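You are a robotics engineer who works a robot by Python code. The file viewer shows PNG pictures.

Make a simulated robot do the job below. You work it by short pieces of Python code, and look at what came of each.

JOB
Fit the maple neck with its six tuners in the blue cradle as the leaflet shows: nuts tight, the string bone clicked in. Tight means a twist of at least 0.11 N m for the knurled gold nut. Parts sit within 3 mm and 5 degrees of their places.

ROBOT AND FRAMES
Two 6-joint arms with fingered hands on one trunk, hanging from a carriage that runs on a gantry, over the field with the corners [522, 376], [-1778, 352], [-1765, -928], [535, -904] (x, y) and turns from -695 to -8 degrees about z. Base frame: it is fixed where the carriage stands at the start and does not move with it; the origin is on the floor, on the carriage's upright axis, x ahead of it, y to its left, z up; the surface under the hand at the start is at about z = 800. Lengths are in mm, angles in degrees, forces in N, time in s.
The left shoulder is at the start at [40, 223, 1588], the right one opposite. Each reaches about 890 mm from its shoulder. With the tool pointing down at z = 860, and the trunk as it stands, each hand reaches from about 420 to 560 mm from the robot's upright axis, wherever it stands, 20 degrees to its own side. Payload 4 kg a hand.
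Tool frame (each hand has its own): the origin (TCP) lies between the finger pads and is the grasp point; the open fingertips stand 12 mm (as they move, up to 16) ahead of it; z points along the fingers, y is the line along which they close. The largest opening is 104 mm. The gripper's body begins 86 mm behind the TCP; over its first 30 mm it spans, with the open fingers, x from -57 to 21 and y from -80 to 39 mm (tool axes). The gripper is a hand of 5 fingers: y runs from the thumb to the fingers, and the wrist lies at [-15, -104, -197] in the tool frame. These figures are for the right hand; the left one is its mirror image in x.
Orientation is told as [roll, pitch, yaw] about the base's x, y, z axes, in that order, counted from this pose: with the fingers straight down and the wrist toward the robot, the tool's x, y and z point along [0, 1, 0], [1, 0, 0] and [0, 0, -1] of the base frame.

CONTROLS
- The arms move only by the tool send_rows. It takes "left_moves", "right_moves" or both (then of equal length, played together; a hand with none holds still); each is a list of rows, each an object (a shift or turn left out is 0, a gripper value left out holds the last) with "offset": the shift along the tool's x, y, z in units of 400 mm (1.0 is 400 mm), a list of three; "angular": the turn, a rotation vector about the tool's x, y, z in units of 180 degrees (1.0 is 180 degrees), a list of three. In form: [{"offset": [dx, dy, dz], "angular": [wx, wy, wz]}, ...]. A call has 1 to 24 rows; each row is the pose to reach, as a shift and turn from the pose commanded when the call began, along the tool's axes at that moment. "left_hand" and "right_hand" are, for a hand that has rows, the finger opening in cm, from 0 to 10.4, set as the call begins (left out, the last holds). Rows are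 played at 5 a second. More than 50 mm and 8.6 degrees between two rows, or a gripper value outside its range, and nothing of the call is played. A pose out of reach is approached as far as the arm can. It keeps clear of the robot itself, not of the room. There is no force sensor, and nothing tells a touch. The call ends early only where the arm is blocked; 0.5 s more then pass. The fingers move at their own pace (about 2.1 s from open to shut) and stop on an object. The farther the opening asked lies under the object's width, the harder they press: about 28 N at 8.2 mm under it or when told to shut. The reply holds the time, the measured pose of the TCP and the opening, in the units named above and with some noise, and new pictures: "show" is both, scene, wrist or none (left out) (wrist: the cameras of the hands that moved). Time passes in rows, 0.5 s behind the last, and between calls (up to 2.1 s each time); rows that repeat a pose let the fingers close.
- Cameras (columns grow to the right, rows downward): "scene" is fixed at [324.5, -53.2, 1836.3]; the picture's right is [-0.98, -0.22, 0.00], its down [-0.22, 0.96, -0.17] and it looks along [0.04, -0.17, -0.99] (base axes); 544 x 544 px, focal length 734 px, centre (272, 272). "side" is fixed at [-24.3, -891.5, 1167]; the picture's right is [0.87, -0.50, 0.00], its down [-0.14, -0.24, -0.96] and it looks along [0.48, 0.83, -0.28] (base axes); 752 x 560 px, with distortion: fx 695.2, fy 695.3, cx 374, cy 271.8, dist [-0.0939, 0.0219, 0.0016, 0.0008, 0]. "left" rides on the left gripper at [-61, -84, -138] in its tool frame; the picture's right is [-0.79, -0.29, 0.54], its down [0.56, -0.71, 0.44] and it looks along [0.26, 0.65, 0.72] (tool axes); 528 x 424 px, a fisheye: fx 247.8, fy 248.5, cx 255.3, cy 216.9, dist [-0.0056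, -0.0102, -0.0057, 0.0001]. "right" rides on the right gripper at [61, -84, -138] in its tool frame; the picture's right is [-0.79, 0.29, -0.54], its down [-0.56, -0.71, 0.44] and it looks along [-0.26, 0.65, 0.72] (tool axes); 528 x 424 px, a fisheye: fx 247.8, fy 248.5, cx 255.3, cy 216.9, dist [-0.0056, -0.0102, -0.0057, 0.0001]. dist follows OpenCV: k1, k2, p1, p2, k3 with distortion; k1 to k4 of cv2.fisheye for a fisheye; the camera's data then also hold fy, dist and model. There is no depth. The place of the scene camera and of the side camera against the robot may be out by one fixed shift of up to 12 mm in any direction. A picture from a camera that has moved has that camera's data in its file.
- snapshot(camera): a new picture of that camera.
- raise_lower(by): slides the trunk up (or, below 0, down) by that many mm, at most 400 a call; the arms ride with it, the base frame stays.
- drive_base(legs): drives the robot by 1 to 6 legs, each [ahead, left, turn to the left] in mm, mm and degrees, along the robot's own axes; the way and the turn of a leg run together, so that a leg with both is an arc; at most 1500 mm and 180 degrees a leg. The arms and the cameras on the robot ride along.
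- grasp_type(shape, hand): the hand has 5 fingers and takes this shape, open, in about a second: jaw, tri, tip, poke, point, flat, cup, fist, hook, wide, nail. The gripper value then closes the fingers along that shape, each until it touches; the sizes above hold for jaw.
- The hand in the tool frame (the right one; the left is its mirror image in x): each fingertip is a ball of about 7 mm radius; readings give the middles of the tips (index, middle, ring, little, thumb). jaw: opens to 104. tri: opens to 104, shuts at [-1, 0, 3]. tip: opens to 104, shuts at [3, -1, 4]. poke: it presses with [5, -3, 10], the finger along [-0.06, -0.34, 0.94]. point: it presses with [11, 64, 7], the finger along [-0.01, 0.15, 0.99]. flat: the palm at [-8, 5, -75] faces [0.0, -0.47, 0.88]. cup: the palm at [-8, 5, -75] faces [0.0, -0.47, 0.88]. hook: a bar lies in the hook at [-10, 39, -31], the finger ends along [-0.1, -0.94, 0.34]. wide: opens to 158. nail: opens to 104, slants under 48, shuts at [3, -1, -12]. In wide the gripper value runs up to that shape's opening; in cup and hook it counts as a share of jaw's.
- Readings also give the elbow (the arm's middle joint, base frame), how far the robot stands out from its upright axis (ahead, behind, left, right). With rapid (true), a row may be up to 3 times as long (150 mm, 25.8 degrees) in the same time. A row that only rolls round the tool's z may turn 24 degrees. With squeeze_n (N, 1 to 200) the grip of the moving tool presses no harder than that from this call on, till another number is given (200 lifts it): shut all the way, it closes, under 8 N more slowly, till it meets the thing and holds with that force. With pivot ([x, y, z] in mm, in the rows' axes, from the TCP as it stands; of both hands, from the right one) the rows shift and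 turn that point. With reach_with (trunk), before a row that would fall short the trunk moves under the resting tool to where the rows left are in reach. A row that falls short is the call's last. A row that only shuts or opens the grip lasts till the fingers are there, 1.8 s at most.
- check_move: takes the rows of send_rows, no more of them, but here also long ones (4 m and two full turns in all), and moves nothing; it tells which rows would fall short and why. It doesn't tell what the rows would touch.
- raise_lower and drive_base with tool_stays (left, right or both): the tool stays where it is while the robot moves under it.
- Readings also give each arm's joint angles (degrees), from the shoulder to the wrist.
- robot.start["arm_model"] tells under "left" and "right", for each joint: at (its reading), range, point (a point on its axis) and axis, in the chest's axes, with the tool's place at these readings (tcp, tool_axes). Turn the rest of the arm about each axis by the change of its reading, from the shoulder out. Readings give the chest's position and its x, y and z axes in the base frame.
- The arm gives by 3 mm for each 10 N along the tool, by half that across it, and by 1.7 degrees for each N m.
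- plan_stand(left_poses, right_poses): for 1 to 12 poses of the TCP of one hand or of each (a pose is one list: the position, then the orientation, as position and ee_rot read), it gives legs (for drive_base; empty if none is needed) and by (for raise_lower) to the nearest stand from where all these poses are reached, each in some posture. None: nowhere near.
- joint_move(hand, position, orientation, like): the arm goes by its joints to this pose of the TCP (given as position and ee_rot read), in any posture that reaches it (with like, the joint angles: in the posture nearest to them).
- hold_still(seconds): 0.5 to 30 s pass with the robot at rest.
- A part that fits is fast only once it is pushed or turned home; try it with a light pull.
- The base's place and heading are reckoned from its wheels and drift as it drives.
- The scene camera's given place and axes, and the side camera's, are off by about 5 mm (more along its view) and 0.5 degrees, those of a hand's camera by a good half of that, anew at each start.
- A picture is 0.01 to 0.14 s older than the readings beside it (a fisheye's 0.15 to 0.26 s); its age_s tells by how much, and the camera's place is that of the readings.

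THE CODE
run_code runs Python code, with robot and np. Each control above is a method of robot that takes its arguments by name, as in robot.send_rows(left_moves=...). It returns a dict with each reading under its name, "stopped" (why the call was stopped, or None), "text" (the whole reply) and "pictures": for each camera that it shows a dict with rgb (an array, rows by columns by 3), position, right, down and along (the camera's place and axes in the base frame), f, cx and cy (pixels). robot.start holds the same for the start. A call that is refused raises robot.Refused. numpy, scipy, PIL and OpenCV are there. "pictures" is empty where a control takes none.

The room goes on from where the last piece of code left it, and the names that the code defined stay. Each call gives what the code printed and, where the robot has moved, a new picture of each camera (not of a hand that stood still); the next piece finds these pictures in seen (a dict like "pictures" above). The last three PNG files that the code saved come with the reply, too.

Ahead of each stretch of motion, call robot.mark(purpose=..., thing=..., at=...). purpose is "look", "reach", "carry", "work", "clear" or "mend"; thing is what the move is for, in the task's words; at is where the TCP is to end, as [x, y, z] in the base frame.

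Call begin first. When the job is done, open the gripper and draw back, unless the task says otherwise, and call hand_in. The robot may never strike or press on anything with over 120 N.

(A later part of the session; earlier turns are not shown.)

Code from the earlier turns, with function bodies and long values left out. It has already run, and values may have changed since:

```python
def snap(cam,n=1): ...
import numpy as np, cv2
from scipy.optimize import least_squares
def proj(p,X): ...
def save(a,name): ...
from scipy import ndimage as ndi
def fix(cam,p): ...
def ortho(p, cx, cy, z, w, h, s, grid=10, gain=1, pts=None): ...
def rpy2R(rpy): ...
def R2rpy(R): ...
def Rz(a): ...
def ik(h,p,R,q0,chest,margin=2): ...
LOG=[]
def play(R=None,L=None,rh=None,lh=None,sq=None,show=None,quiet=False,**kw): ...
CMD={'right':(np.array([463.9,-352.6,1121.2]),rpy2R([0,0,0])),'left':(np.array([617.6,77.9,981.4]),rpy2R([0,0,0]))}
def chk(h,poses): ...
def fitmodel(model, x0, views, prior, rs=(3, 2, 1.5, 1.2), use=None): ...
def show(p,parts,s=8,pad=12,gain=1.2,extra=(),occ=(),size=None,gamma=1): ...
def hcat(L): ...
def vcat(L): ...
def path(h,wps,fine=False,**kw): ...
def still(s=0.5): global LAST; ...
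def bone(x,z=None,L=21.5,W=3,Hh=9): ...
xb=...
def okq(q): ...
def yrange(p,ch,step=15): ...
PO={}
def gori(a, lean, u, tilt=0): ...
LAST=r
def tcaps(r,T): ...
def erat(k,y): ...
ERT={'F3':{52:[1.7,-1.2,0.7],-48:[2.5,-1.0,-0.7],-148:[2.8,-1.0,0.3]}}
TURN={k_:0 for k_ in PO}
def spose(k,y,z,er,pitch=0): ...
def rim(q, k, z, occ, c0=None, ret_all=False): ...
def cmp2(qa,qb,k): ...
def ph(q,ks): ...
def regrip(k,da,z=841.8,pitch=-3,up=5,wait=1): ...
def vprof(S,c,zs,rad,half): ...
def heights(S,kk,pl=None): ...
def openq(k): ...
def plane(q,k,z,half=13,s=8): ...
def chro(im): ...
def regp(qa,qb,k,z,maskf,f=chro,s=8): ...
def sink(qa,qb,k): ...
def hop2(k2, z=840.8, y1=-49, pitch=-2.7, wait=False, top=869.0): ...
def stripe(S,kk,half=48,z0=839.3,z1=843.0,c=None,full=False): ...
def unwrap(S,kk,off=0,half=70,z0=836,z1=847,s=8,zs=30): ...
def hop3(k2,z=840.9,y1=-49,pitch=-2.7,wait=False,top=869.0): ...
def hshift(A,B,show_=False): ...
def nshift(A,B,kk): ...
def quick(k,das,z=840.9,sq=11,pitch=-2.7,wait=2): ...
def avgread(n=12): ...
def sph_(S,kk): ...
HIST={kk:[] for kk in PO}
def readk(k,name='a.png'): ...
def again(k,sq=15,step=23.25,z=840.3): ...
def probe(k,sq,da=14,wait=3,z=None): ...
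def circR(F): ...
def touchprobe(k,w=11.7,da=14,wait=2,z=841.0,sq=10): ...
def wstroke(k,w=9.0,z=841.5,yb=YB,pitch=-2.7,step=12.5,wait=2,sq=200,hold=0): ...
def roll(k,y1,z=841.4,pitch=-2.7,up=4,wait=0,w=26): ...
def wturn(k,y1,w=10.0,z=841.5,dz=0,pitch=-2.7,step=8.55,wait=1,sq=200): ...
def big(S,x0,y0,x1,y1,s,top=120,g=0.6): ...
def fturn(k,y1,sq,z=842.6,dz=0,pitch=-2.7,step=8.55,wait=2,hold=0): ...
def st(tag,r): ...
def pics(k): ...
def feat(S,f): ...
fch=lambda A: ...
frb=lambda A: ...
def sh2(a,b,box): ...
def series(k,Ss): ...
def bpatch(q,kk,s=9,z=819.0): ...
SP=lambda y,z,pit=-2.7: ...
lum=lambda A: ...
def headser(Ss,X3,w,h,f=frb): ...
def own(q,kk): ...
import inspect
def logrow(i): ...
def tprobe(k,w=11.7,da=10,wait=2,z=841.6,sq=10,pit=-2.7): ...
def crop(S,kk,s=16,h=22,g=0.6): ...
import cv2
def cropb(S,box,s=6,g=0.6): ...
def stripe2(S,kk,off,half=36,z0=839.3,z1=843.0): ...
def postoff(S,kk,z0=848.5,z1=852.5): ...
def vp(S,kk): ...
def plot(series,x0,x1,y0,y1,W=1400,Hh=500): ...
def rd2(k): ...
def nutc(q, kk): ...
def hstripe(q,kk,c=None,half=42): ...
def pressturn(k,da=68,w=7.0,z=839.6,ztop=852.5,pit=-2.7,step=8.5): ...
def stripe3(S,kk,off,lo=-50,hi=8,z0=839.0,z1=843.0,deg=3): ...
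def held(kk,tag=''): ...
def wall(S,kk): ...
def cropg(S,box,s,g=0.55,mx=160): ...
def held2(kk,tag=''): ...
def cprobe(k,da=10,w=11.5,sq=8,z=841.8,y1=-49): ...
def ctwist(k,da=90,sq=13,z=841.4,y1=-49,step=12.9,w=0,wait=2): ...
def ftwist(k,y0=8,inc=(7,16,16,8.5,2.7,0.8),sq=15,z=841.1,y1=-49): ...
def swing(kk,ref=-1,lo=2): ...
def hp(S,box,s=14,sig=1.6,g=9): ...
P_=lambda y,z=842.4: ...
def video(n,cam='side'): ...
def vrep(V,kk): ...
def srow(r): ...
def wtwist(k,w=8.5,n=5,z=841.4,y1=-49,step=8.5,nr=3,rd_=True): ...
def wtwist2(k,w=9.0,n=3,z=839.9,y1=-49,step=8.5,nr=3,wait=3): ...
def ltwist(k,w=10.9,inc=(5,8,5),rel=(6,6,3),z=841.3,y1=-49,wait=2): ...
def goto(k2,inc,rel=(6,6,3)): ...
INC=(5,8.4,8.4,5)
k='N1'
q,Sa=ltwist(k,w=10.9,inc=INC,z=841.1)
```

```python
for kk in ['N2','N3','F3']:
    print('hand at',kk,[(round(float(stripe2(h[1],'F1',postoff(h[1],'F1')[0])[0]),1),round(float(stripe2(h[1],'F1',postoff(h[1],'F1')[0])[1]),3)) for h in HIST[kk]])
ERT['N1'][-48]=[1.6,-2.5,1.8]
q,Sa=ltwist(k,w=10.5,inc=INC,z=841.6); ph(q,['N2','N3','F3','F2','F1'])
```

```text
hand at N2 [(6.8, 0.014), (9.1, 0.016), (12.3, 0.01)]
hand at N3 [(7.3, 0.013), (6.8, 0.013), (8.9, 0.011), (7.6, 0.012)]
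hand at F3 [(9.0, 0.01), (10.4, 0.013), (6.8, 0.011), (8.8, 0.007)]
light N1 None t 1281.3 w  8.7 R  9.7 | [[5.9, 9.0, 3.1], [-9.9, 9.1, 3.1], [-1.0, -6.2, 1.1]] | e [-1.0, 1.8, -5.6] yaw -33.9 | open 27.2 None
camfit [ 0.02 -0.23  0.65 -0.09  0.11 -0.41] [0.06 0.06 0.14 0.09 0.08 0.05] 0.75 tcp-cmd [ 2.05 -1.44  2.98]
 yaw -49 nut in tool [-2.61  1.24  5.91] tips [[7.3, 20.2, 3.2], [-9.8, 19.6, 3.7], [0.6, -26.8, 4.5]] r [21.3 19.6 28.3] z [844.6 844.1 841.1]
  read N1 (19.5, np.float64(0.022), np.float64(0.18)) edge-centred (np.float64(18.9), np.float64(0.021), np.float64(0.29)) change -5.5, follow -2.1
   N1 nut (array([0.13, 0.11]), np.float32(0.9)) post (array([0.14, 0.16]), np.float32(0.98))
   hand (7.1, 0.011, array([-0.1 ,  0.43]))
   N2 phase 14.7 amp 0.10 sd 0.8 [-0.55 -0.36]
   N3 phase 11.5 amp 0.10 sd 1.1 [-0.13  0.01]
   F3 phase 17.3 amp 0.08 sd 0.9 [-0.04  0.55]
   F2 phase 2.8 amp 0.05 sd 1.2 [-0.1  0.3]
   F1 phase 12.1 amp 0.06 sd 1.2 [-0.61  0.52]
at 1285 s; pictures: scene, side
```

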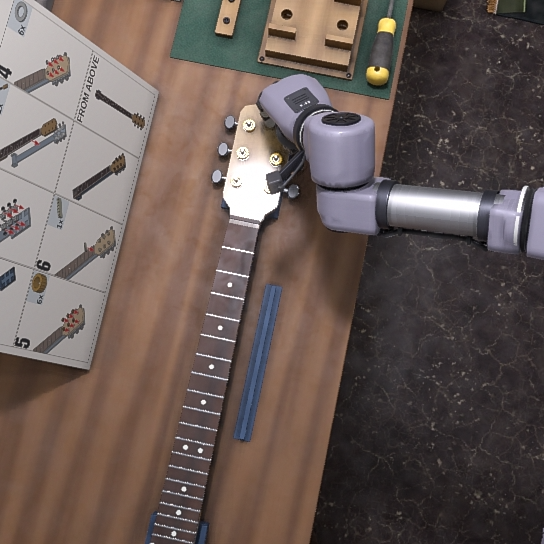

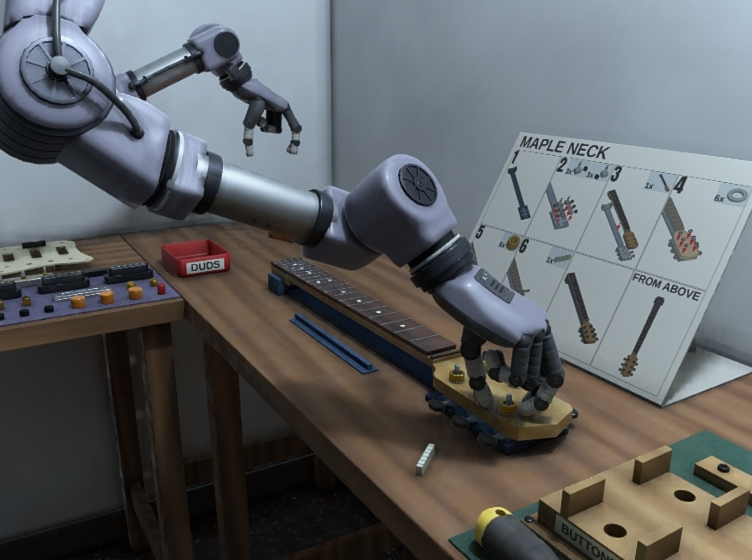

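```python
def rtwist(k,w=10.5,inc=(10,20,20,9),rel=(7,6,3),z=841.2,y1=-49,wait=2):
    P_=lambda y,z=z: spose(k,y,z,erat(k,y),-2.7)
    y0=y1+0.3+sum(inc)+sum(rel); ya=R2rpy(CMD['right'][1])[2]
    if abs(ya-y0)>1.2: 
        robot.mark(purpose='reach',thing='knurled gold nut',at=[PO[k][0],PO[k][1],846.0]); roll(k,y0+0.6,z=841.7,up=3)
    robot.mark(purpose='work',thing='knurled gold nut',at=[PO[k][0],PO[k][1],846.0])
    r=play(R=[P_(y0+0.2*(wait-1-i)) for i in range(wait)]+[P_(y0-d) for d in np.cumsum(inc)],rh=w,sq=30,quiet=True,rapid=True); s=srow(r)
    r2=play(R=[P_(y0-sum(inc)-d,z+0.1*i) for i,d in enumerate(np.cumsum(rel))]+[P_(y1,841.7)],rh=26,quiet=True); TURN[k]+=y0-y1
    print('rapid',k,r['stopped'],s,'| open',r2['right_gripper_width'],r2['stopped'])
    q,Sa=rd2(k); print('   hand',hstripe(q,k)); return q,Sa
ERT['N1'][52]=[1.8,-2.5,1.3]
q,Sa=rtwist(k)
```

```text
rapid N1 None t 1289.2 w 11.1 R 10.9 | [[6.4, 8.1, 2.7], [-9.6, 10.5, 3.4], [-2.8, -8.8, -0.6]] | e [-1.2, 2.6, -4.3] yaw -32.6 | open 27.2 None
camfit [-0.32 -1.48  0.52 -0.31 -0.38 -0.28] [0.05 0.06 0.13 0.08 0.07 0.04] 0.74 tcp-cmd [ 1.53 -2.12  2.37]
 yaw -49 nut in tool [-1.78  1.03  5.3 ] tips [[7.2, 20.3, 3.8], [-9.0, 19.7, 3.3], [0.3, -21.6, 3.2]] r [21.2 19.9 22.8] z [843.6 844.1 841.8]
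  read N1 (16.7, np.float64(0.021), np.float64(0.16)) edge-centred (np.float64(16.6), np.float64(0.021), np.float64(0.1)) change -2.8, follow -15.3
   N1 nut (array([-0.04, -0.07]), np.float32(0.97)) post (array([-0.04, -0.08]), np.float32(0.99))
   hand (2.2, 0.023, array([-0.2 ,  0.67]))
at 1290 s; pictures: scene, side
```

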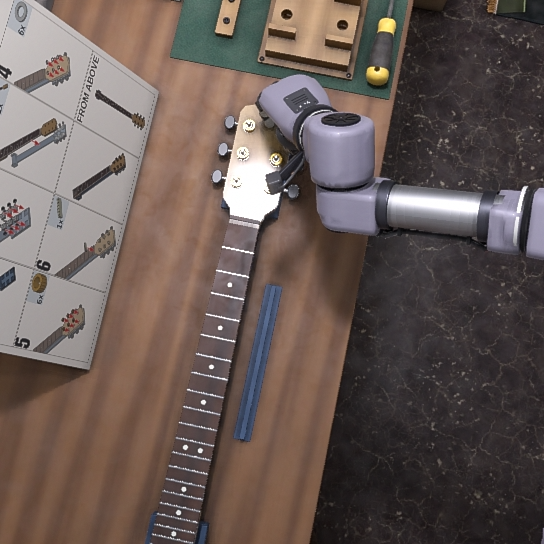

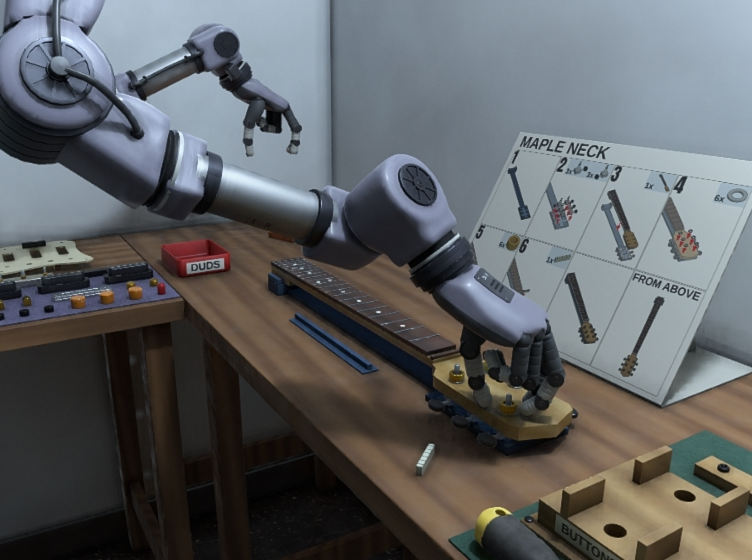

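```python
k='F1'; ERT['F1'][-48]=[1.9,-2.4,1.6]; goto(k,INC)
q,Sa=ltwist(k,w=10.6,inc=INC,z=841.1); ph(q,['F2','F3','N2','N3'])
```

```text
t 1292.7 w 26.3 R 21.3 | [[7.2, 20.3, 3.8], [-9.0, 19.7, 3.3], [-0.1, -21.0, 2.3]] | e [2.3, 1.6, -1.1] yaw -6.5
light F1 None t 1294.4 w 10.1 R 10.6 | [[6.0, 7.6, 1.8], [-10.2, 11.3, 2.9], [0.1, -6.8, 0.3]] | e [0.5, -0.1, -5.1] yaw -33.9 | open 26.3 None
camfit [ 1.05 -0.74 -0.49 -0.11  0.16 -0.12] [0.05 0.05 0.1  0.08 0.07 0.03] 0.71 tcp-cmd [ 1.93 -2.43  1.55]
 yaw -49 nut in tool [-1.57  0.72  4.66] tips [[7.4, 20.5, 3.5], [-9.9, 20.1, 4.0], [0.2, -21.1, 3.4]] r [21.7 21.  21.9] z [843.1 842.6 841.2]
  read F1 (13.0, np.float64(0.031), np.float64(-0.03)) edge-centred (np.float64(13.2), np.float64(0.031), np.float64(0.19)) change -11.1, follow -2.1
   F1 nut (array([-0.14,  0.08]), np.float32(0.96)) post (array([-0.04,  0.15]), np.float32(0.99))
   hand (13.5, 0.009, array([-0.23,  0.73]))
   F2 phase 2.1 amp 0.08 sd 1.5 [-0.18  0.19]
   F3 phase 17.7 amp 0.23 sd 0.5 [-0.15 -0.05]
   N2 phase 16.2 amp 0.17 sd 0.4 [ 0.38 -0.28]
   N3 phase 14.0 amp 0.11 sd 0.5 [-0.01 -0.18]
at 1298 s; pictures: scene, right, side
```

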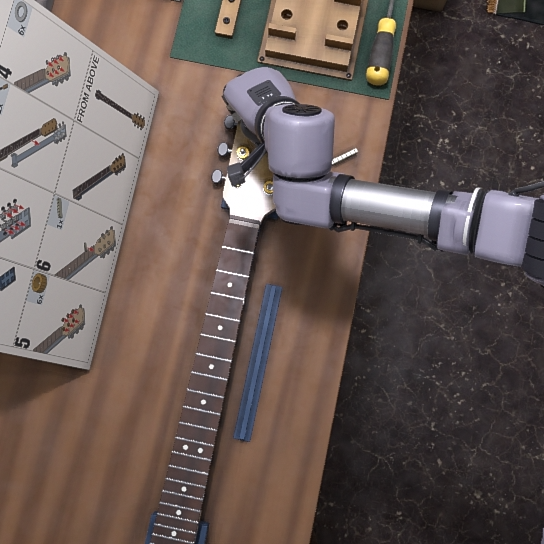

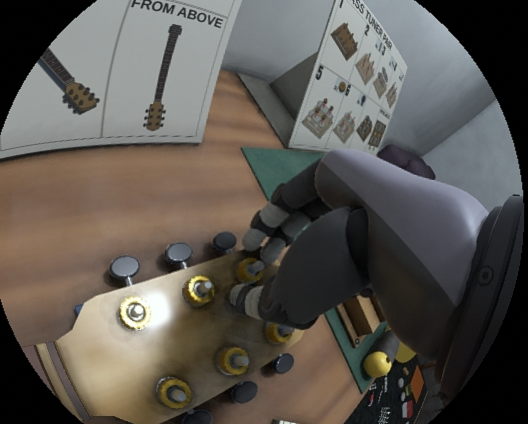

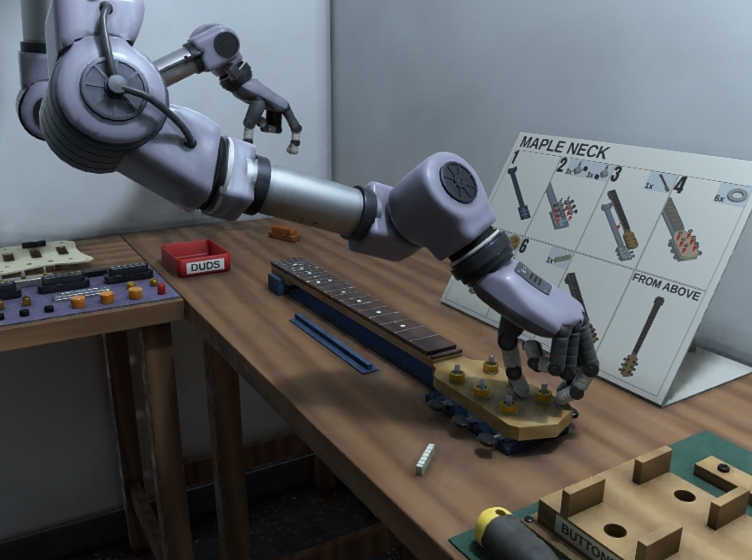

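```python
still(12); q,Sa=rd2(k); print(hstripe(q,k)); ph(q,['F2','F3','N2','N3'])
print('top view of F1 in stored pictures')
for kk in ['N1','N2']:
    for i,h in enumerate(HIST[kk]):
        if h[2] is None: continue
        q_=h[2]; a=rim(q_,'F1',844.8,tcaps(q_['rd'],q_['T'])); print(kk,i,'t %.0f'%q_['rd']['clock'],'phase %.1f amp %.2f sd %.1f'%a[:3],a[3].round(2))
print([ (round(h[2]['rd']['clock']),round(float(stripe2(h[1],'F1',postoff(h[1],'F1')[0])[0]),1)) for h in HIST['F1'] if h[2] is not None])
def top(q,kk,s=22,w=24): return ortho(q,PO[kk][0],PO[kk][1],844.8,w,w,s,grid=100,gain=1.3)
save(hcat([top(HIST['N1'][i][2],'F1',s=14) for i in (3,5,6,7,8)]),'a.png')
```

```text
camfit [ 0.87 -0.79 -0.44  0.06  0.12 -0.06] [0.05 0.05 0.1  0.08 0.06 0.03] 0.69 tcp-cmd [ 1.6  -2.49  1.57]
 yaw -49 nut in tool [-1.3   0.9   4.67] tips [[7.4, 20.5, 3.5], [-9.9, 20.1, 4.0], [0.2, -21.1, 3.4]] r [21.4 21.  22.1] z [843.  842.6 841.3]
  read F1 (12.6, np.float64(0.033), np.float64(-0.21)) edge-centred (np.float64(12.6), np.float64(0.033), np.float64(0.19)) change -0.4, follow -0.0
   F1 nut (array([-0.26, -0.04]), np.float32(0.98)) post (array([-0.18, -0.05]), np.float32(0.99))
(13.1, 0.011, array([-0.47,  0.84]))
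   F2 phase 1.7 amp 0.06 sd 2.3 [-0.23  0.09]
   F3 phase 16.9 amp 0.24 sd 0.7 [-0.15 -0.16]
   N2 phase 16.6 amp 0.13 sd 0.6 [ 0.34 -0.48]
   N3 phase 15.0 amp 0.11 sd 1.7 [ 0.26 -0.17]
top view of F1 in stored pictures
N1 3 t 877 phase 11.0 amp 0.13 sd 0.8 [0.63 0.81]
N1 4 t 1017 phase 6.9 amp 0.09 sd 0.8 [0.77 0.46]
N1 5 t 1027 phase 7.6 amp 0.14 sd 0.7 [0.62 1.11]
N1 6 t 1278 phase 12.7 amp 0.15 sd 0.8 [-0.38  0.48]
N1 7 t 1283 phase 12.1 amp 0.06 sd 1.2 [-0.61  0.52]
N1 8 t 1290 phase 13.2 amp 0.14 sd 1.0 [-0.41  0.41]
N2 0 t 1029 phase 8.6 amp 0.07 sd 2.0 [0.46 0.99]
N2 1 t 1033 phase 6.8 amp 0.17 sd 1.4 [0.37 0.88]
N2 2 t 1270 phase 15.6 amp 0.08 sd 2.2 [0.26 0.8 ]
[(888, 7.0), (893, 13.3), (899, 17.1), (904, 5.4), (914, 12.0), (930, 19.4), (960, 7.4), (968, 16.2), (983, 7.2), (1001, 8.9), (1091, 8.6), (1099, 15.1), (1132, 16.0), (1139, 13.4), (1150, 15.9), (1158, 1.3), (1166, 17.4), (1173, 16.8), (1181, 8.4), (1192, 19.8), (1200, 0.2), (1209, 3.5), (1216, 4.1), (1296, 13.2), (1312, 12.6)]
at 1315 s; pictures: scene, side, a.png
```

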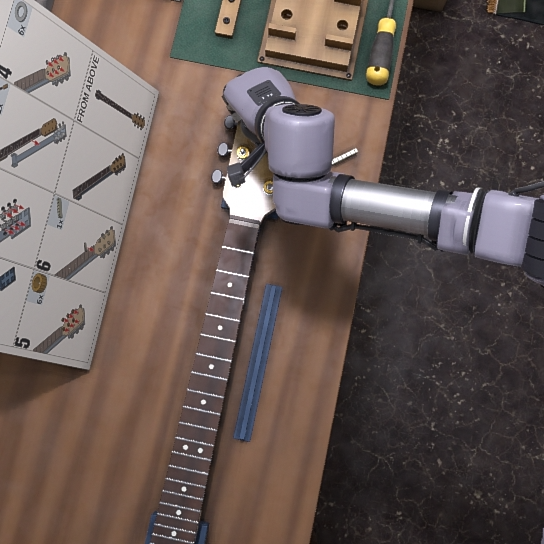

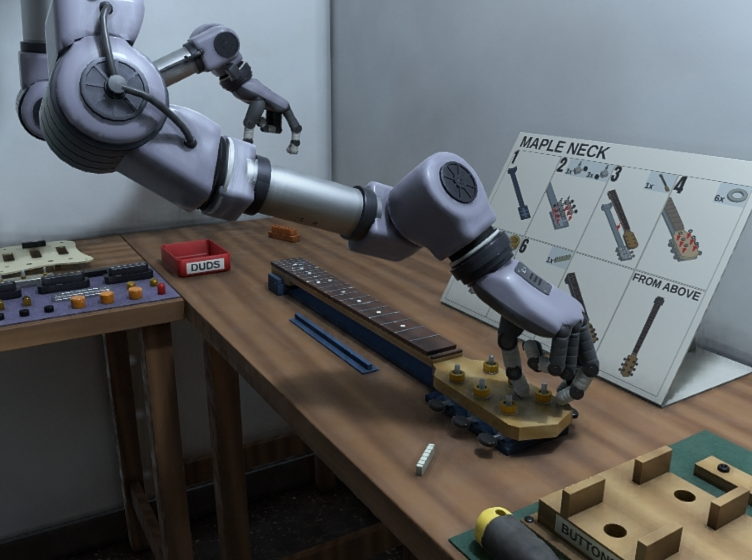

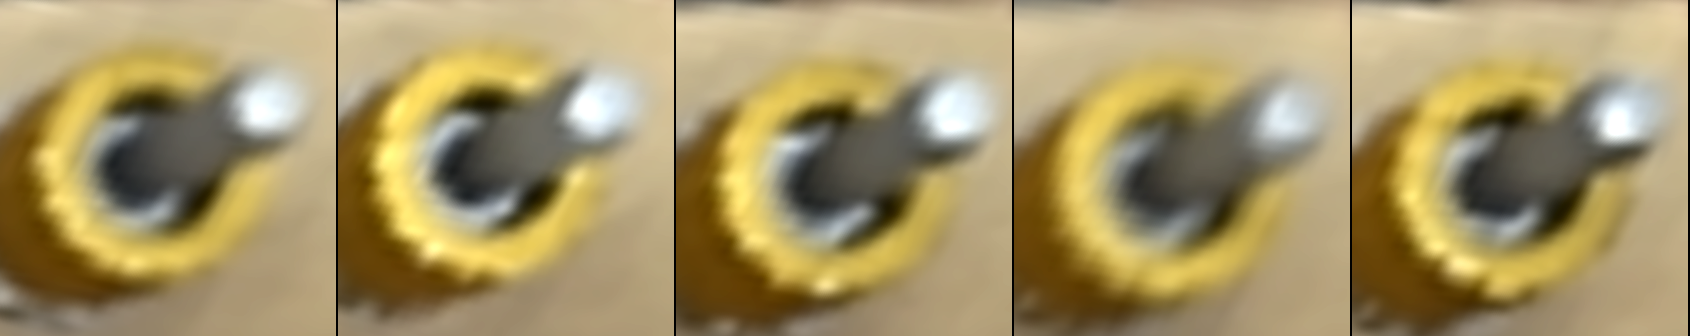

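```python
q,Sa=ltwist(k,w=10.7,inc=(5,8.4,8.4,8.4,6.8),z=841.2)
```

```text
light F1 None t 1319.1 w  9.5 R 10.3 | [[5.5, 6.9, 3.5], [-9.5, 10.6, 3.6], [0.5, -7.3, 0.6]] | e [0.4, -0.7, -2.5] yaw -33.8 | open 27.7 None
camfit [ 0.2  -1.49 -0.29 -0.15  0.1  -0.31] [0.05 0.05 0.1  0.08 0.06 0.04] 0.73 tcp-cmd [ 1.23 -2.63  1.32]
 yaw -49 nut in tool [-0.9   1.05  4.44] tips [[6.8, 20.0, 4.0], [-10.1, 20.5, 4.7], [-0.3, -21.8, 3.1]] r [20.4 21.5 22.9] z [842.3 841.7 841.2]
  read F1 (10.3, np.float64(0.026), np.float64(-0.17)) edge-centred (np.float64(11.0), np.float64(0.026), np.float64(0.45)) change -2.3, follow -12.3
   F1 nut (array([ 0.13, -0.02]), np.float32(0.98)) post (array([ 0.07, -0.05]), np.float32(0.99))
   hand (13.3, 0.015, array([-0.35,  0.59]))
at 1323 s; pictures: scene, side
```

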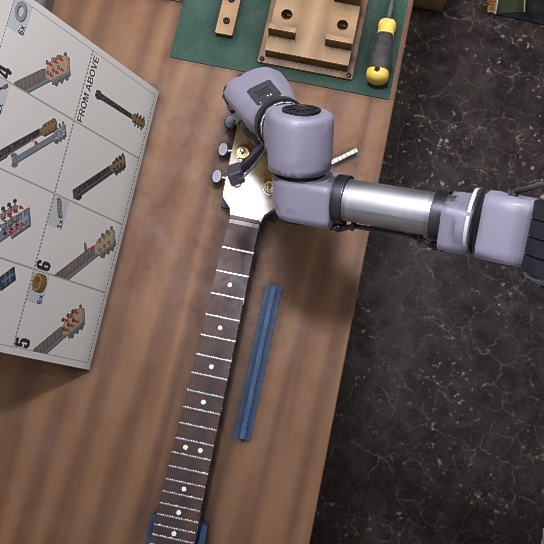

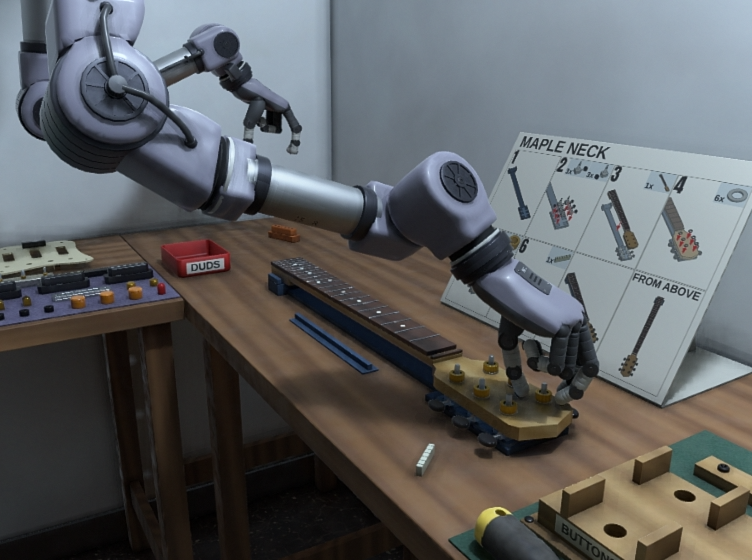

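```python
k='F3'; ERT['F3'][-48]=[2.1,-2.4,1.5]; goto(k,INC)
q,Sa=ltwist(k,w=9.3,inc=INC,z=841.1)
```

```text
t 1325.3 w 25.5 R 21.5 | [[6.8, 20.0, 4.0], [-10.1, 20.5, 4.7], [-0.4, -20.9, 2.4]] | e [0.1, -0.6, -0.8] yaw -6.2
light F3 None t 1327.0 w 11.0 R  9.8 | [[5.7, 9.4, 2.9], [-10.5, 10.5, 3.4], [-0.3, -4.9, 0.4]] | e [-0.3, -0.3, -3.4] yaw -33.7 | open 28.8 None
camfit [ 0.19 -0.6  -0.33 -0.01 -0.04 -0.03] [0.11 0.2  0.27 0.14 0.12 0.11] 0.53 tcp-cmd [ 2.92 -2.    1.84]
 yaw -49 nut in tool [-2.49  0.51  5.02] tips [[7.2, 20.6, 4.1], [-9.9, 19.8, 3.3], [0.9, -30.3, 3.3]] r [22.2 20.6 31. ] z [842.9 843.6 841.3]
  read F3 (13.4, np.float64(0.024), np.float64(-0.06)) edge-centred (np.float64(13.0), np.float64(0.024), np.float64(0.28)) change -17.9, follow -2.1
   F3 nut (array([-0.37, -0.05]), np.float32(0.95)) post (array([-0.34, -0.34]), np.float32(0.98))
   hand (0.1, 0.008, array([-0.16,  0.31]))
at 1331 s; pictures: scene, right, side
```

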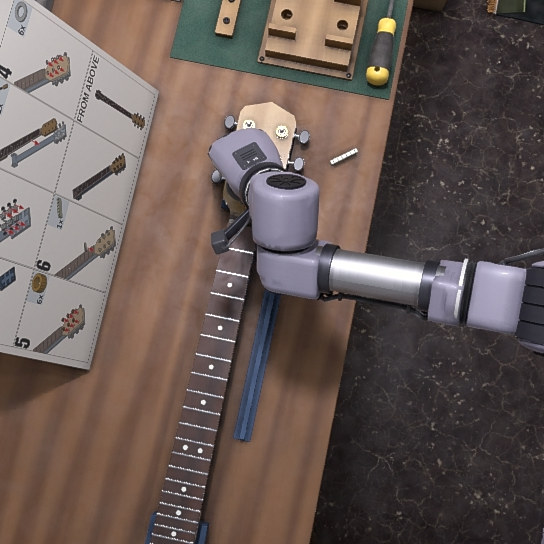

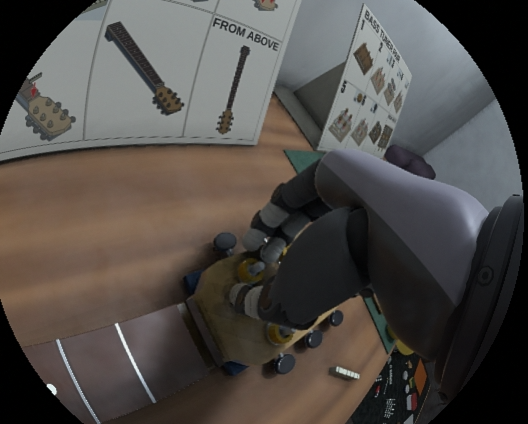

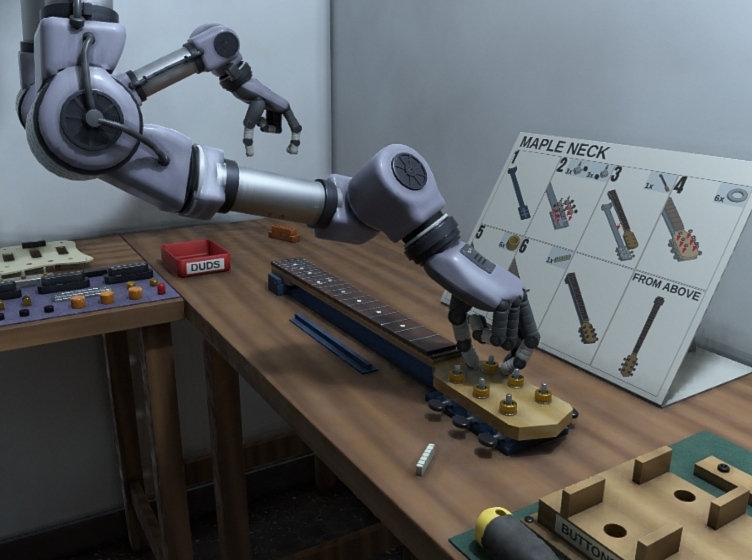

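```python
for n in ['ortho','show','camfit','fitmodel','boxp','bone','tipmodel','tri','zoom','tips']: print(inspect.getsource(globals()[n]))
VW={kk:HIST[kk][-1][2] for kk in ['N1','N2','N3','F1','F2','F3']}
SDn=fix('side',snap('side',30))
save(vcat([hcat([ortho(VW[kk],422,-277,846,60,36,10,grid=5,gain=1.5) for kk in row]) for row in (['N2','N3'],['F2','F3'],['N1','F1'])]),'a.png')
```

```text
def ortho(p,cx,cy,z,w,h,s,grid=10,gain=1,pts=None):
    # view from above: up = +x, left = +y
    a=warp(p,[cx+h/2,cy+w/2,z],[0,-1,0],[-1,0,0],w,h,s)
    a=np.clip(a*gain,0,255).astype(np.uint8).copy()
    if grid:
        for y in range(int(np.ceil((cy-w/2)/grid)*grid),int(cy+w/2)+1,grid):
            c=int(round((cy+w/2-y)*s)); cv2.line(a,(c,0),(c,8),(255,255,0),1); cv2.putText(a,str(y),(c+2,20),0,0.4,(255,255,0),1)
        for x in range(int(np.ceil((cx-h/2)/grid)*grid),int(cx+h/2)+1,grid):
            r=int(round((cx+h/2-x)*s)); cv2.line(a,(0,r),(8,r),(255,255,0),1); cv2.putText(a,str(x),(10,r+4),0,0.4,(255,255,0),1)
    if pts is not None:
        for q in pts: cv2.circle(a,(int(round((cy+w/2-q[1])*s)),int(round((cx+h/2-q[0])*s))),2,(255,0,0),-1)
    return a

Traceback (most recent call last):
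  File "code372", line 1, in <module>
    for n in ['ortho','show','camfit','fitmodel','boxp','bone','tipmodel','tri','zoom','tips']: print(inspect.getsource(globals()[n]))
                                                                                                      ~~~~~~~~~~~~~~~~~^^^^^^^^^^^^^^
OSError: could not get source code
at 1331 s; pictures: none, as the robot has not moved
```

```python
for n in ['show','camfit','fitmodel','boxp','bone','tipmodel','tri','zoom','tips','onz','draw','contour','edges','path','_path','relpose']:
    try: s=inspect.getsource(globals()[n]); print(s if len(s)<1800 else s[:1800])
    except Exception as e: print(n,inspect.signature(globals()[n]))
VW={kk:HIST[kk][-1][2] for kk in ['N1','N2','N3','F1','F2','F3']}
SDn=fix('side',snap('side',30))
save(vcat([hcat([ortho(VW[kk],422,-277,846,40,60,9,grid=5,gain=1.5) for kk in row]) for row in (['N2','N3','N1'],['F2','F3','F1'])]),'a.png')
```

```text
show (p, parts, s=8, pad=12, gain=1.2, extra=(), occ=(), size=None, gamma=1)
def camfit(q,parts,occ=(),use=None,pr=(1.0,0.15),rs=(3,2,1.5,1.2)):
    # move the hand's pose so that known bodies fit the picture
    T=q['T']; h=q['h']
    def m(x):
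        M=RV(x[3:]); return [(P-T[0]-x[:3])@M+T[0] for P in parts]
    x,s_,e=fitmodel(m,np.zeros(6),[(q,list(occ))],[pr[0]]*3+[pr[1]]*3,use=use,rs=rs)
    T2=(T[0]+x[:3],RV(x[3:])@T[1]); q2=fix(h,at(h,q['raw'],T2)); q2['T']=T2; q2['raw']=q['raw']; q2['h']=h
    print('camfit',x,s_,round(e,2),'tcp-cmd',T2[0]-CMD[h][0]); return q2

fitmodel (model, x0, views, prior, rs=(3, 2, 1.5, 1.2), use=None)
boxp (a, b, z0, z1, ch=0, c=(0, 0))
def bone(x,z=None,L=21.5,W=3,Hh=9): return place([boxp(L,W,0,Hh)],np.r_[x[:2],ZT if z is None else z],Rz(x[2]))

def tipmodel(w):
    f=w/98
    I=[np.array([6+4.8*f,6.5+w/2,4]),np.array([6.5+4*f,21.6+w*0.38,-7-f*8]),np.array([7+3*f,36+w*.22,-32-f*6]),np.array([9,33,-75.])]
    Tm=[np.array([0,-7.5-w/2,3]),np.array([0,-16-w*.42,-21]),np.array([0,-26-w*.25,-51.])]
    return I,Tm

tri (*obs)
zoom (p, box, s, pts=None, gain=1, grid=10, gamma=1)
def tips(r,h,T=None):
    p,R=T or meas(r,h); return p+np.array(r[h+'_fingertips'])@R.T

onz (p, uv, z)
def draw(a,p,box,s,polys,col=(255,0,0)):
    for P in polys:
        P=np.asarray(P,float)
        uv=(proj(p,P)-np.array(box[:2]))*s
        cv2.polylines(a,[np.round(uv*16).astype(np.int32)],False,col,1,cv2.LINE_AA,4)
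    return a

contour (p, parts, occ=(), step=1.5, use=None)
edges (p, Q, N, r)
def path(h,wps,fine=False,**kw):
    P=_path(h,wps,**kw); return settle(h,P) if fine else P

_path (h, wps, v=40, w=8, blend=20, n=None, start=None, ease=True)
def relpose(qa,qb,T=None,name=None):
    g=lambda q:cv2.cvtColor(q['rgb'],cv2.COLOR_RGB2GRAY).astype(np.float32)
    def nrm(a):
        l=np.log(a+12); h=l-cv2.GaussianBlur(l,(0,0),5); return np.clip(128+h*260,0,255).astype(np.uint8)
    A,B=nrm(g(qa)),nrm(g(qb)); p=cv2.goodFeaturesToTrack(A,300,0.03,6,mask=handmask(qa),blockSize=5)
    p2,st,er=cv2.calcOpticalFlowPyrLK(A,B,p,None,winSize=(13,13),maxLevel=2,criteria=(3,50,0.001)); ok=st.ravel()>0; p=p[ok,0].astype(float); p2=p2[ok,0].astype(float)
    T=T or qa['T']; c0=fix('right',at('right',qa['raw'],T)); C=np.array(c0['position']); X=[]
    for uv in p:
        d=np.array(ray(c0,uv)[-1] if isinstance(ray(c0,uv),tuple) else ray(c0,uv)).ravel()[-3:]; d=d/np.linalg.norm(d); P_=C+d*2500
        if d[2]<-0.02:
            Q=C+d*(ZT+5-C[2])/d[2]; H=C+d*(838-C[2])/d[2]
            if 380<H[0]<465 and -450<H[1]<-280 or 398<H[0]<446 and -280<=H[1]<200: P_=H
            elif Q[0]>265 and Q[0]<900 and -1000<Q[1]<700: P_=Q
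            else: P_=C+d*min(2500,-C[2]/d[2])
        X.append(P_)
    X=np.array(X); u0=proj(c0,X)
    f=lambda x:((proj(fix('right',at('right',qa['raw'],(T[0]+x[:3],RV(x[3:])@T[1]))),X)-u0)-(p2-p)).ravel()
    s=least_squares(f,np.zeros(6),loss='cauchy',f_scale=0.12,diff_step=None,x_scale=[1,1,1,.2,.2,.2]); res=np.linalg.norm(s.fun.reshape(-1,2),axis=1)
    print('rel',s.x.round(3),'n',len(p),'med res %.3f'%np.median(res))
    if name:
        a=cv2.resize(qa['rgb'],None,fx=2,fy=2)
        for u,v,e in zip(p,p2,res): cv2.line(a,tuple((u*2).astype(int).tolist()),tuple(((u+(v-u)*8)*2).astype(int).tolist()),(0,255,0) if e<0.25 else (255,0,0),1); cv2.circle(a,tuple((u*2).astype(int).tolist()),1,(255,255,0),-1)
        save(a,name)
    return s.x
at 1335 s; pictures: a.png
```

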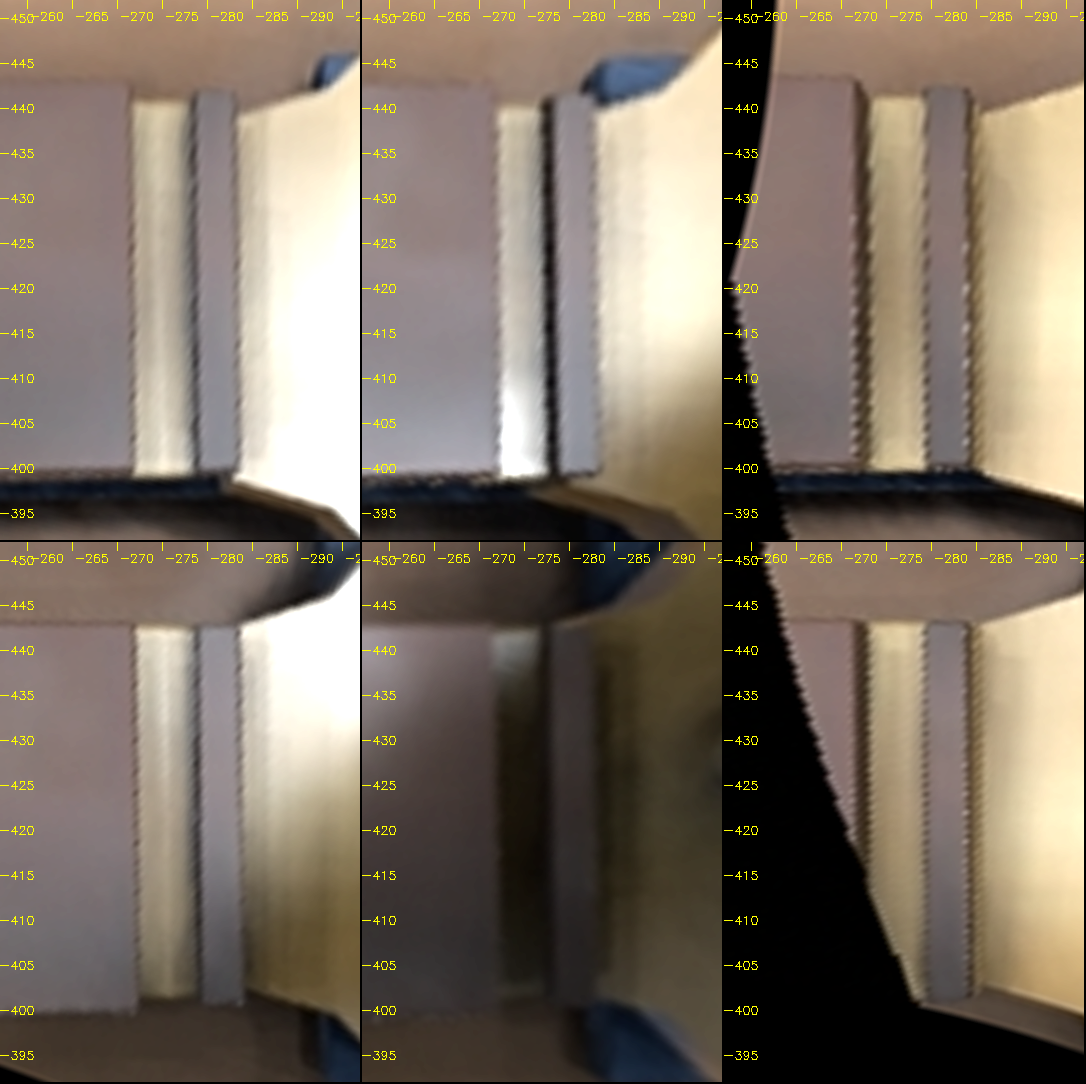

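```python
def slotm(x):
    xc,ye,a,hw,zt,zf,gap,lw,zl=x; R=Rz(a); o=np.array([xc,ye,0])
    fb=np.array([[sx*(hw+0.012*y),y,z] for sx in(-1,1) for y in(0,30) for z in(zf,zt)]); lp=np.array([[sx*hw,y,z] for sx in(-1,1) for y in(-gap,-gap-lw) for z in(zf,zl)])
    return [fb@R.T+o,lp@R.T+o]
def segs(x,C):
    # silhouette edges: (P0,P1) that border on maple or table, for a camera at C
    xc,ye,a,hw,zt,zf,gap,lw,zl=x; R=Rz(a); o=np.array([xc,ye,0]); c=(np.array(C)-o)@R; E=[]
    def ed(y,ztop,side): 
        z=ztop if (c[1]-y)*side<0 else zf; return (np.array([-hw+3,y,z]),np.array([hw-3,y,z]))
    E+=[ed(0,zt,-1),ed(-gap,zl,1),ed(-gap-lw,zl,-1)]
    for s in(-1,1):
        if (c[0]-s*hw)*s<0: E+=[(np.array([s*(hw+0.02),2,zt]),np.array([s*(hw+0.2),16,zt])),(np.array([s*hw,-gap-1,zl]),np.array([s*hw,-gap-lw+1,zl])),(np.array([s*hw,-2.5,zf]),np.array([s*hw,-gap+2.5,zf]))]
    return [(p@R.T+o,q_@R.T+o) for p,q_ in E]
def edgeobs(q,x,r=2.5):
    A=q['rgb'].astype(float); Y=np.log(A[...,0]+A[...,1]+20)*0.5+(A[...,0]+A[...,1]-2*A[...,2])/(A.sum(-1)+30); O=[]
    for j,(p0,p1) in enumerate(segs(x,q['position'])):
        n=max(2,int(np.linalg.norm(p1-p0)/3))
        for f in np.linspace(0,1,n):
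            P=p0+(p1-p0)*f; u=proj(q,np.array([P,P+(p1-p0)*0.01])); t=u[1]-u[0]; t/=np.linalg.norm(t); nn=np.array([-t[1],t[0]]); s=np.arange(-r,r+.01,0.1)
            if q['rgb'].shape[1]==528 and np.linalg.norm(u[0]-[255,217])>255: continue
            v=np.mean([ndi.map_coordinates(Y,[(u[0,1]+nn[1]*s+t[1]*d),(u[0,0]+nn[0]*s+t[0]*d)],order=3) for d in(-1,0,1)],0); g=np.abs(np.gradient(v)); i=g.argmax()
            if 1<i<len(s)-2 and g[i]>0.004: O.append((j,f,u[0]+nn*s[i],nn))
    return O
xs=np.array([421.4,-271.8,0.2,21.4,846,840.5,7,4.5,844.])
VS=[VW[k_] for k_ in ['N2','N3','F2','N1','F1']]
for it,r_ in enumerate((2.5,1.8,1.4)):
    OB=[edgeobs(q,xs,r_) for q in VS]
    def f(z):
        x=z[:9]; o=[]
        for i,(q,O) in enumerate(zip(VS,OB)):
            E=segs(x,q['position']); d=np.r_[z[9+2*i:11+2*i],0]
            P=np.array([E[j][0]+(E[j][1]-E[j][0])*f_ for j,f_,_,_ in O])+d; u=proj(q,P); o.append(((u-np.array([a[2] for a in O]))*np.array([a[3] for a in O])).sum(1)/0.25)
        return np.r_[np.concatenate(o),z[9:]/0.15,(x[4]-846)/0.5]
    s=least_squares(f,np.r_[xs,np.zeros(10)],loss='soft_l1'); xs=s.x[:9]
print(xs.round(2),np.sqrt(np.diag(np.linalg.inv(s.jac.T@s.jac)))[:9].round(2),s.x[9:].round(2))
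def wire(x):
    o=[]
    for P in slotm(x):
        for a,b in [(0,1),(2,3),(4,5),(6,7),(0,2),(1,3),(4,6),(5,7),(0,4),(1,5),(2,6),(3,7)]: o.append(P[[a,b]])
    return o
def showw(q,polys,c,h=40,s=7,g=0.7,mx=200):
    u=np.round(proj(q,np.array([c]))[0]).astype(int); box=(max(u[0]-h,0),max(u[1]-h,0),max(u[0]-h,0)+2*h,max(u[1]-h,0)+2*h); a=np.ascontiguousarray(cropg(q,box,s,g,mx))
    for P in polys:
        P=np.array([P[0]+(P[1]-P[0])*f for f in np.linspace(0,1,max(3,int(np.linalg.norm(P[1]-P[0])/1.5)))]); uv=(proj(q,P)-np.array(box[:2])+0.5)*s-0.5
        for p in uv: cv2.circle(a,(int(round(p[0])),int(round(p[1]))),1,(255,0,0),-1)
    return a
save(hcat([showw(VW['N2'],wire(xs),[421,-276,843],h=46,s=6),showw(VW['F2'],wire(xs),[421,-276,843],h=46,s=6),showw(SDn,wire(xs),[421,-276,843],h=25,s=11)]),'a.png')
print('post offsets in the side picture',{k_:round(postoff(SDn,k_)[0],2) for k_ in PO})
```

```text
[ 421.64 -271.92    0.38   21.51  846.69  841.05    7.12    4.81  844.36] [0.12 0.11 0.08 0.08 0.38 0.39 0.08 0.08 0.39] [-0.16  0.03 -0.43 -0.14  0.04 -0.41  0.09  0.14  0.29  0.17]
post offsets in the side picture {'F1': np.float64(-0.34), 'F2': np.float64(-0.23), 'F3': np.float64(-0.01), 'N1': np.float64(0.15), 'N2': np.float64(0.88), 'N3': np.float64(0.23)}
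at 1335 s; pictures: a.png
```

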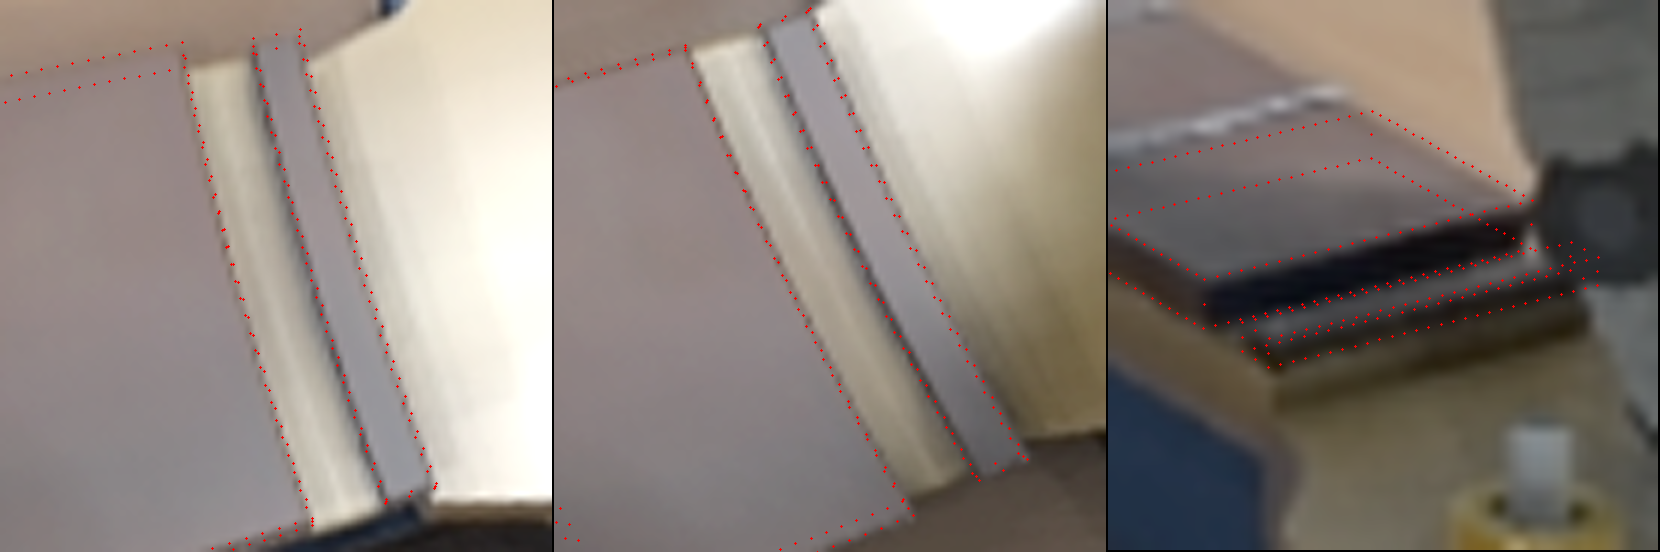

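```python
XS=xs.copy(); XS[[4,5,8]]-=0.3
SCn=fix('scene',snap('scene',20))
bm=lambda x:bone(x[:3],L=x[3],W=x[4],Hh=x[5])
x0=np.r_[xb[:3],21.2,2.85,10.9]
xf,sf,e=fitmodel(bm,x0,[(SDn,[]),(SCn,[])],[3,3,4,0.6,0.3,0.6]); print(xf,sf,e)
save(hcat([show(SDn,bm(xf),s=11,size=56,gain=0.9),show(SCn,bm(xf),s=12,size=48,gain=0.9),show(VW['N1'],bm(xf),s=9,size=66,gain=0.9)]),'a.png')
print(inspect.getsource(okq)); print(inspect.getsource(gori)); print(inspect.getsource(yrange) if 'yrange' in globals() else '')
# tip-shape fingertip readings in the log
for c,r in LOG:
    if r['right_shape']=='tip': print(round(r['clock']),r['right_gripper_width'],r['right_fingertips'])
```

```text
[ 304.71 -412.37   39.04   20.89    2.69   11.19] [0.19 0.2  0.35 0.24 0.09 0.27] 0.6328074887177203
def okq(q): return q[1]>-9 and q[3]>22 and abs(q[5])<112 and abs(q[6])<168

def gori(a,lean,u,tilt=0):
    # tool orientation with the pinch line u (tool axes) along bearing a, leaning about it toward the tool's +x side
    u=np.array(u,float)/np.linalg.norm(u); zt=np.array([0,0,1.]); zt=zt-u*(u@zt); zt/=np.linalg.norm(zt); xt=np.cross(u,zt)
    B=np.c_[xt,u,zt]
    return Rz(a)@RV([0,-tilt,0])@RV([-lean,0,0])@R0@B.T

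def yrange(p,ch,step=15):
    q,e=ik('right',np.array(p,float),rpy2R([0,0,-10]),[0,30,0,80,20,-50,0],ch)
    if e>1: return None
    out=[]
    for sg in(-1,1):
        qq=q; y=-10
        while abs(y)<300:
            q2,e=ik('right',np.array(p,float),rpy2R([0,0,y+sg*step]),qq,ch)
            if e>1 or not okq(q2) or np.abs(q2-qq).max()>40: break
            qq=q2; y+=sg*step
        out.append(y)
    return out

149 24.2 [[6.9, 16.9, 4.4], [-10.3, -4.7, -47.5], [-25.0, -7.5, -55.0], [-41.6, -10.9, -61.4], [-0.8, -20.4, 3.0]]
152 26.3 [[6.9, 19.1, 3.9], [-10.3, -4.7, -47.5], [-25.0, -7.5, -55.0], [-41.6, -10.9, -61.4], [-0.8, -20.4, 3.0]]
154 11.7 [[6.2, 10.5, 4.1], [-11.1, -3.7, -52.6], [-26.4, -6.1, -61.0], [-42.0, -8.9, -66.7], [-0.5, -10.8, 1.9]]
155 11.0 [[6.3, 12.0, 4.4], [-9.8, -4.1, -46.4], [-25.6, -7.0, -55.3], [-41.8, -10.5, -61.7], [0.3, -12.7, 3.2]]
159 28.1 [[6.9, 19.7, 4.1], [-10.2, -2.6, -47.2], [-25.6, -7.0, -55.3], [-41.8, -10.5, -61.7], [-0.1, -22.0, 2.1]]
at 1339 s; pictures: a.png
```

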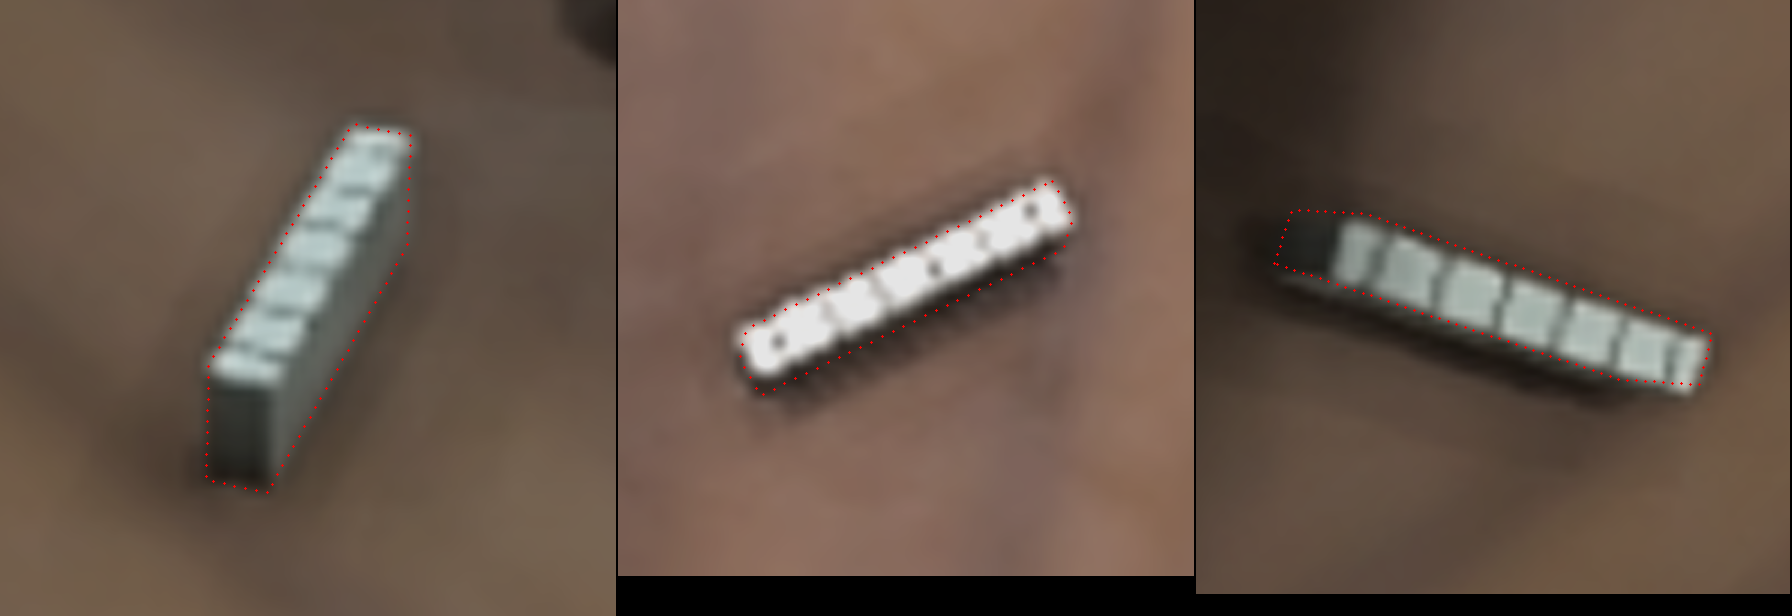

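```python
XB=np.array([304.8,-412.3,39.2]); UT=np.array([8.0,53.8,1.0]); MT=np.array([4.0,-0.5,3.5]); ER=np.array([2.2,-2.2,1.6])
Rb=gori(XB[2],0,UT); print(R2rpy(Rb))
pb=np.r_[XB[:2],809.3]-Rb@MT-ER
p0,R0_=CMD['right']
P1=path('right',[(p0+[0,0,14],R0_),(p0+[-6,-3,38],rpy2R([0,-2,-42]))],v=20,w=8)
P2=path('right',[(np.array([385,-378,888.]),rpy2R([0,0,-8])),(np.r_[pb[:2],868],Rb),(pb+[0,0,27],Rb)],start=P1[-1],v=36,w=7.5,fine=True)
print(len(P1),len(P2)); print(chk('right',P1+P2+[(pb,Rb)]))
for p,R_ in P1+P2: print(p.round(1),R2rpy(R_).round(1))
Rs=gori(XS[2],0,UT); ps=np.r_[XS[0],XS[1]-XS[6]/2,848.3]-Rs@MT-ER; print(ps,R2rpy(Rs))
ch=LAST['chest position']
try:
    q_,e_=ik('right',pb,Rb,LAST['right_joint angles'],ch); print(np.round(q_,1),e_)
except Exception as e: print(e)
```

```text
[ 0.15 -1.04 30.74]
3 13
every row is in reach
[ 444.  -329.3  853.9] [ -0.   -2.7 -48.8]
[ 440.5 -331.1  872.8] [ -0.   -2.3 -44.7]
[ 438.2 -332.3  882.2] [ -0.  -2. -42.]
[ 432.8 -336.9  882.8] [ -0.1  -1.8 -38.5]
[ 421.7 -346.5  884. ] [ -0.1  -1.4 -31.4]
[ 410.3 -356.3  885.2] [ -0.1  -0.9 -24.2]
[ 398.9 -366.1  886.5] [ -0.1  -0.5 -16.9]
[ 387.6 -375.5  887.5] [-0.  -0.1 -9.8]
[ 373.6 -383.   885.1] [ 0.1 -0.1 -2.5]
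[ 358.5 -389.7  881.4] [ 0.1 -0.3  4.8]
[ 343.9 -396.2  877.7] [ 0.2 -0.5 11.9]
[ 328.8 -402.8  873.9] [ 0.2 -0.7 19.2]
[ 313.7 -409.5  870.2] [ 0.2 -0.9 26.5]
[ 305.1 -413.3  854.2] [ 0.2 -1.  30.7]
[ 305.  -413.3  838.5] [ 0.2 -1.  30.7]
[ 305.  -413.3  838.2] [ 0.2 -1.  30.7]
[ 419.31 -277.31  850.2 ] [ 0.15 -1.04 -8.07]
[-26.9  42.4   0.   57.9 -58.8  39.7  71.4] 1.7379126826075483e-12
at 1341 s; pictures: scene, side
```

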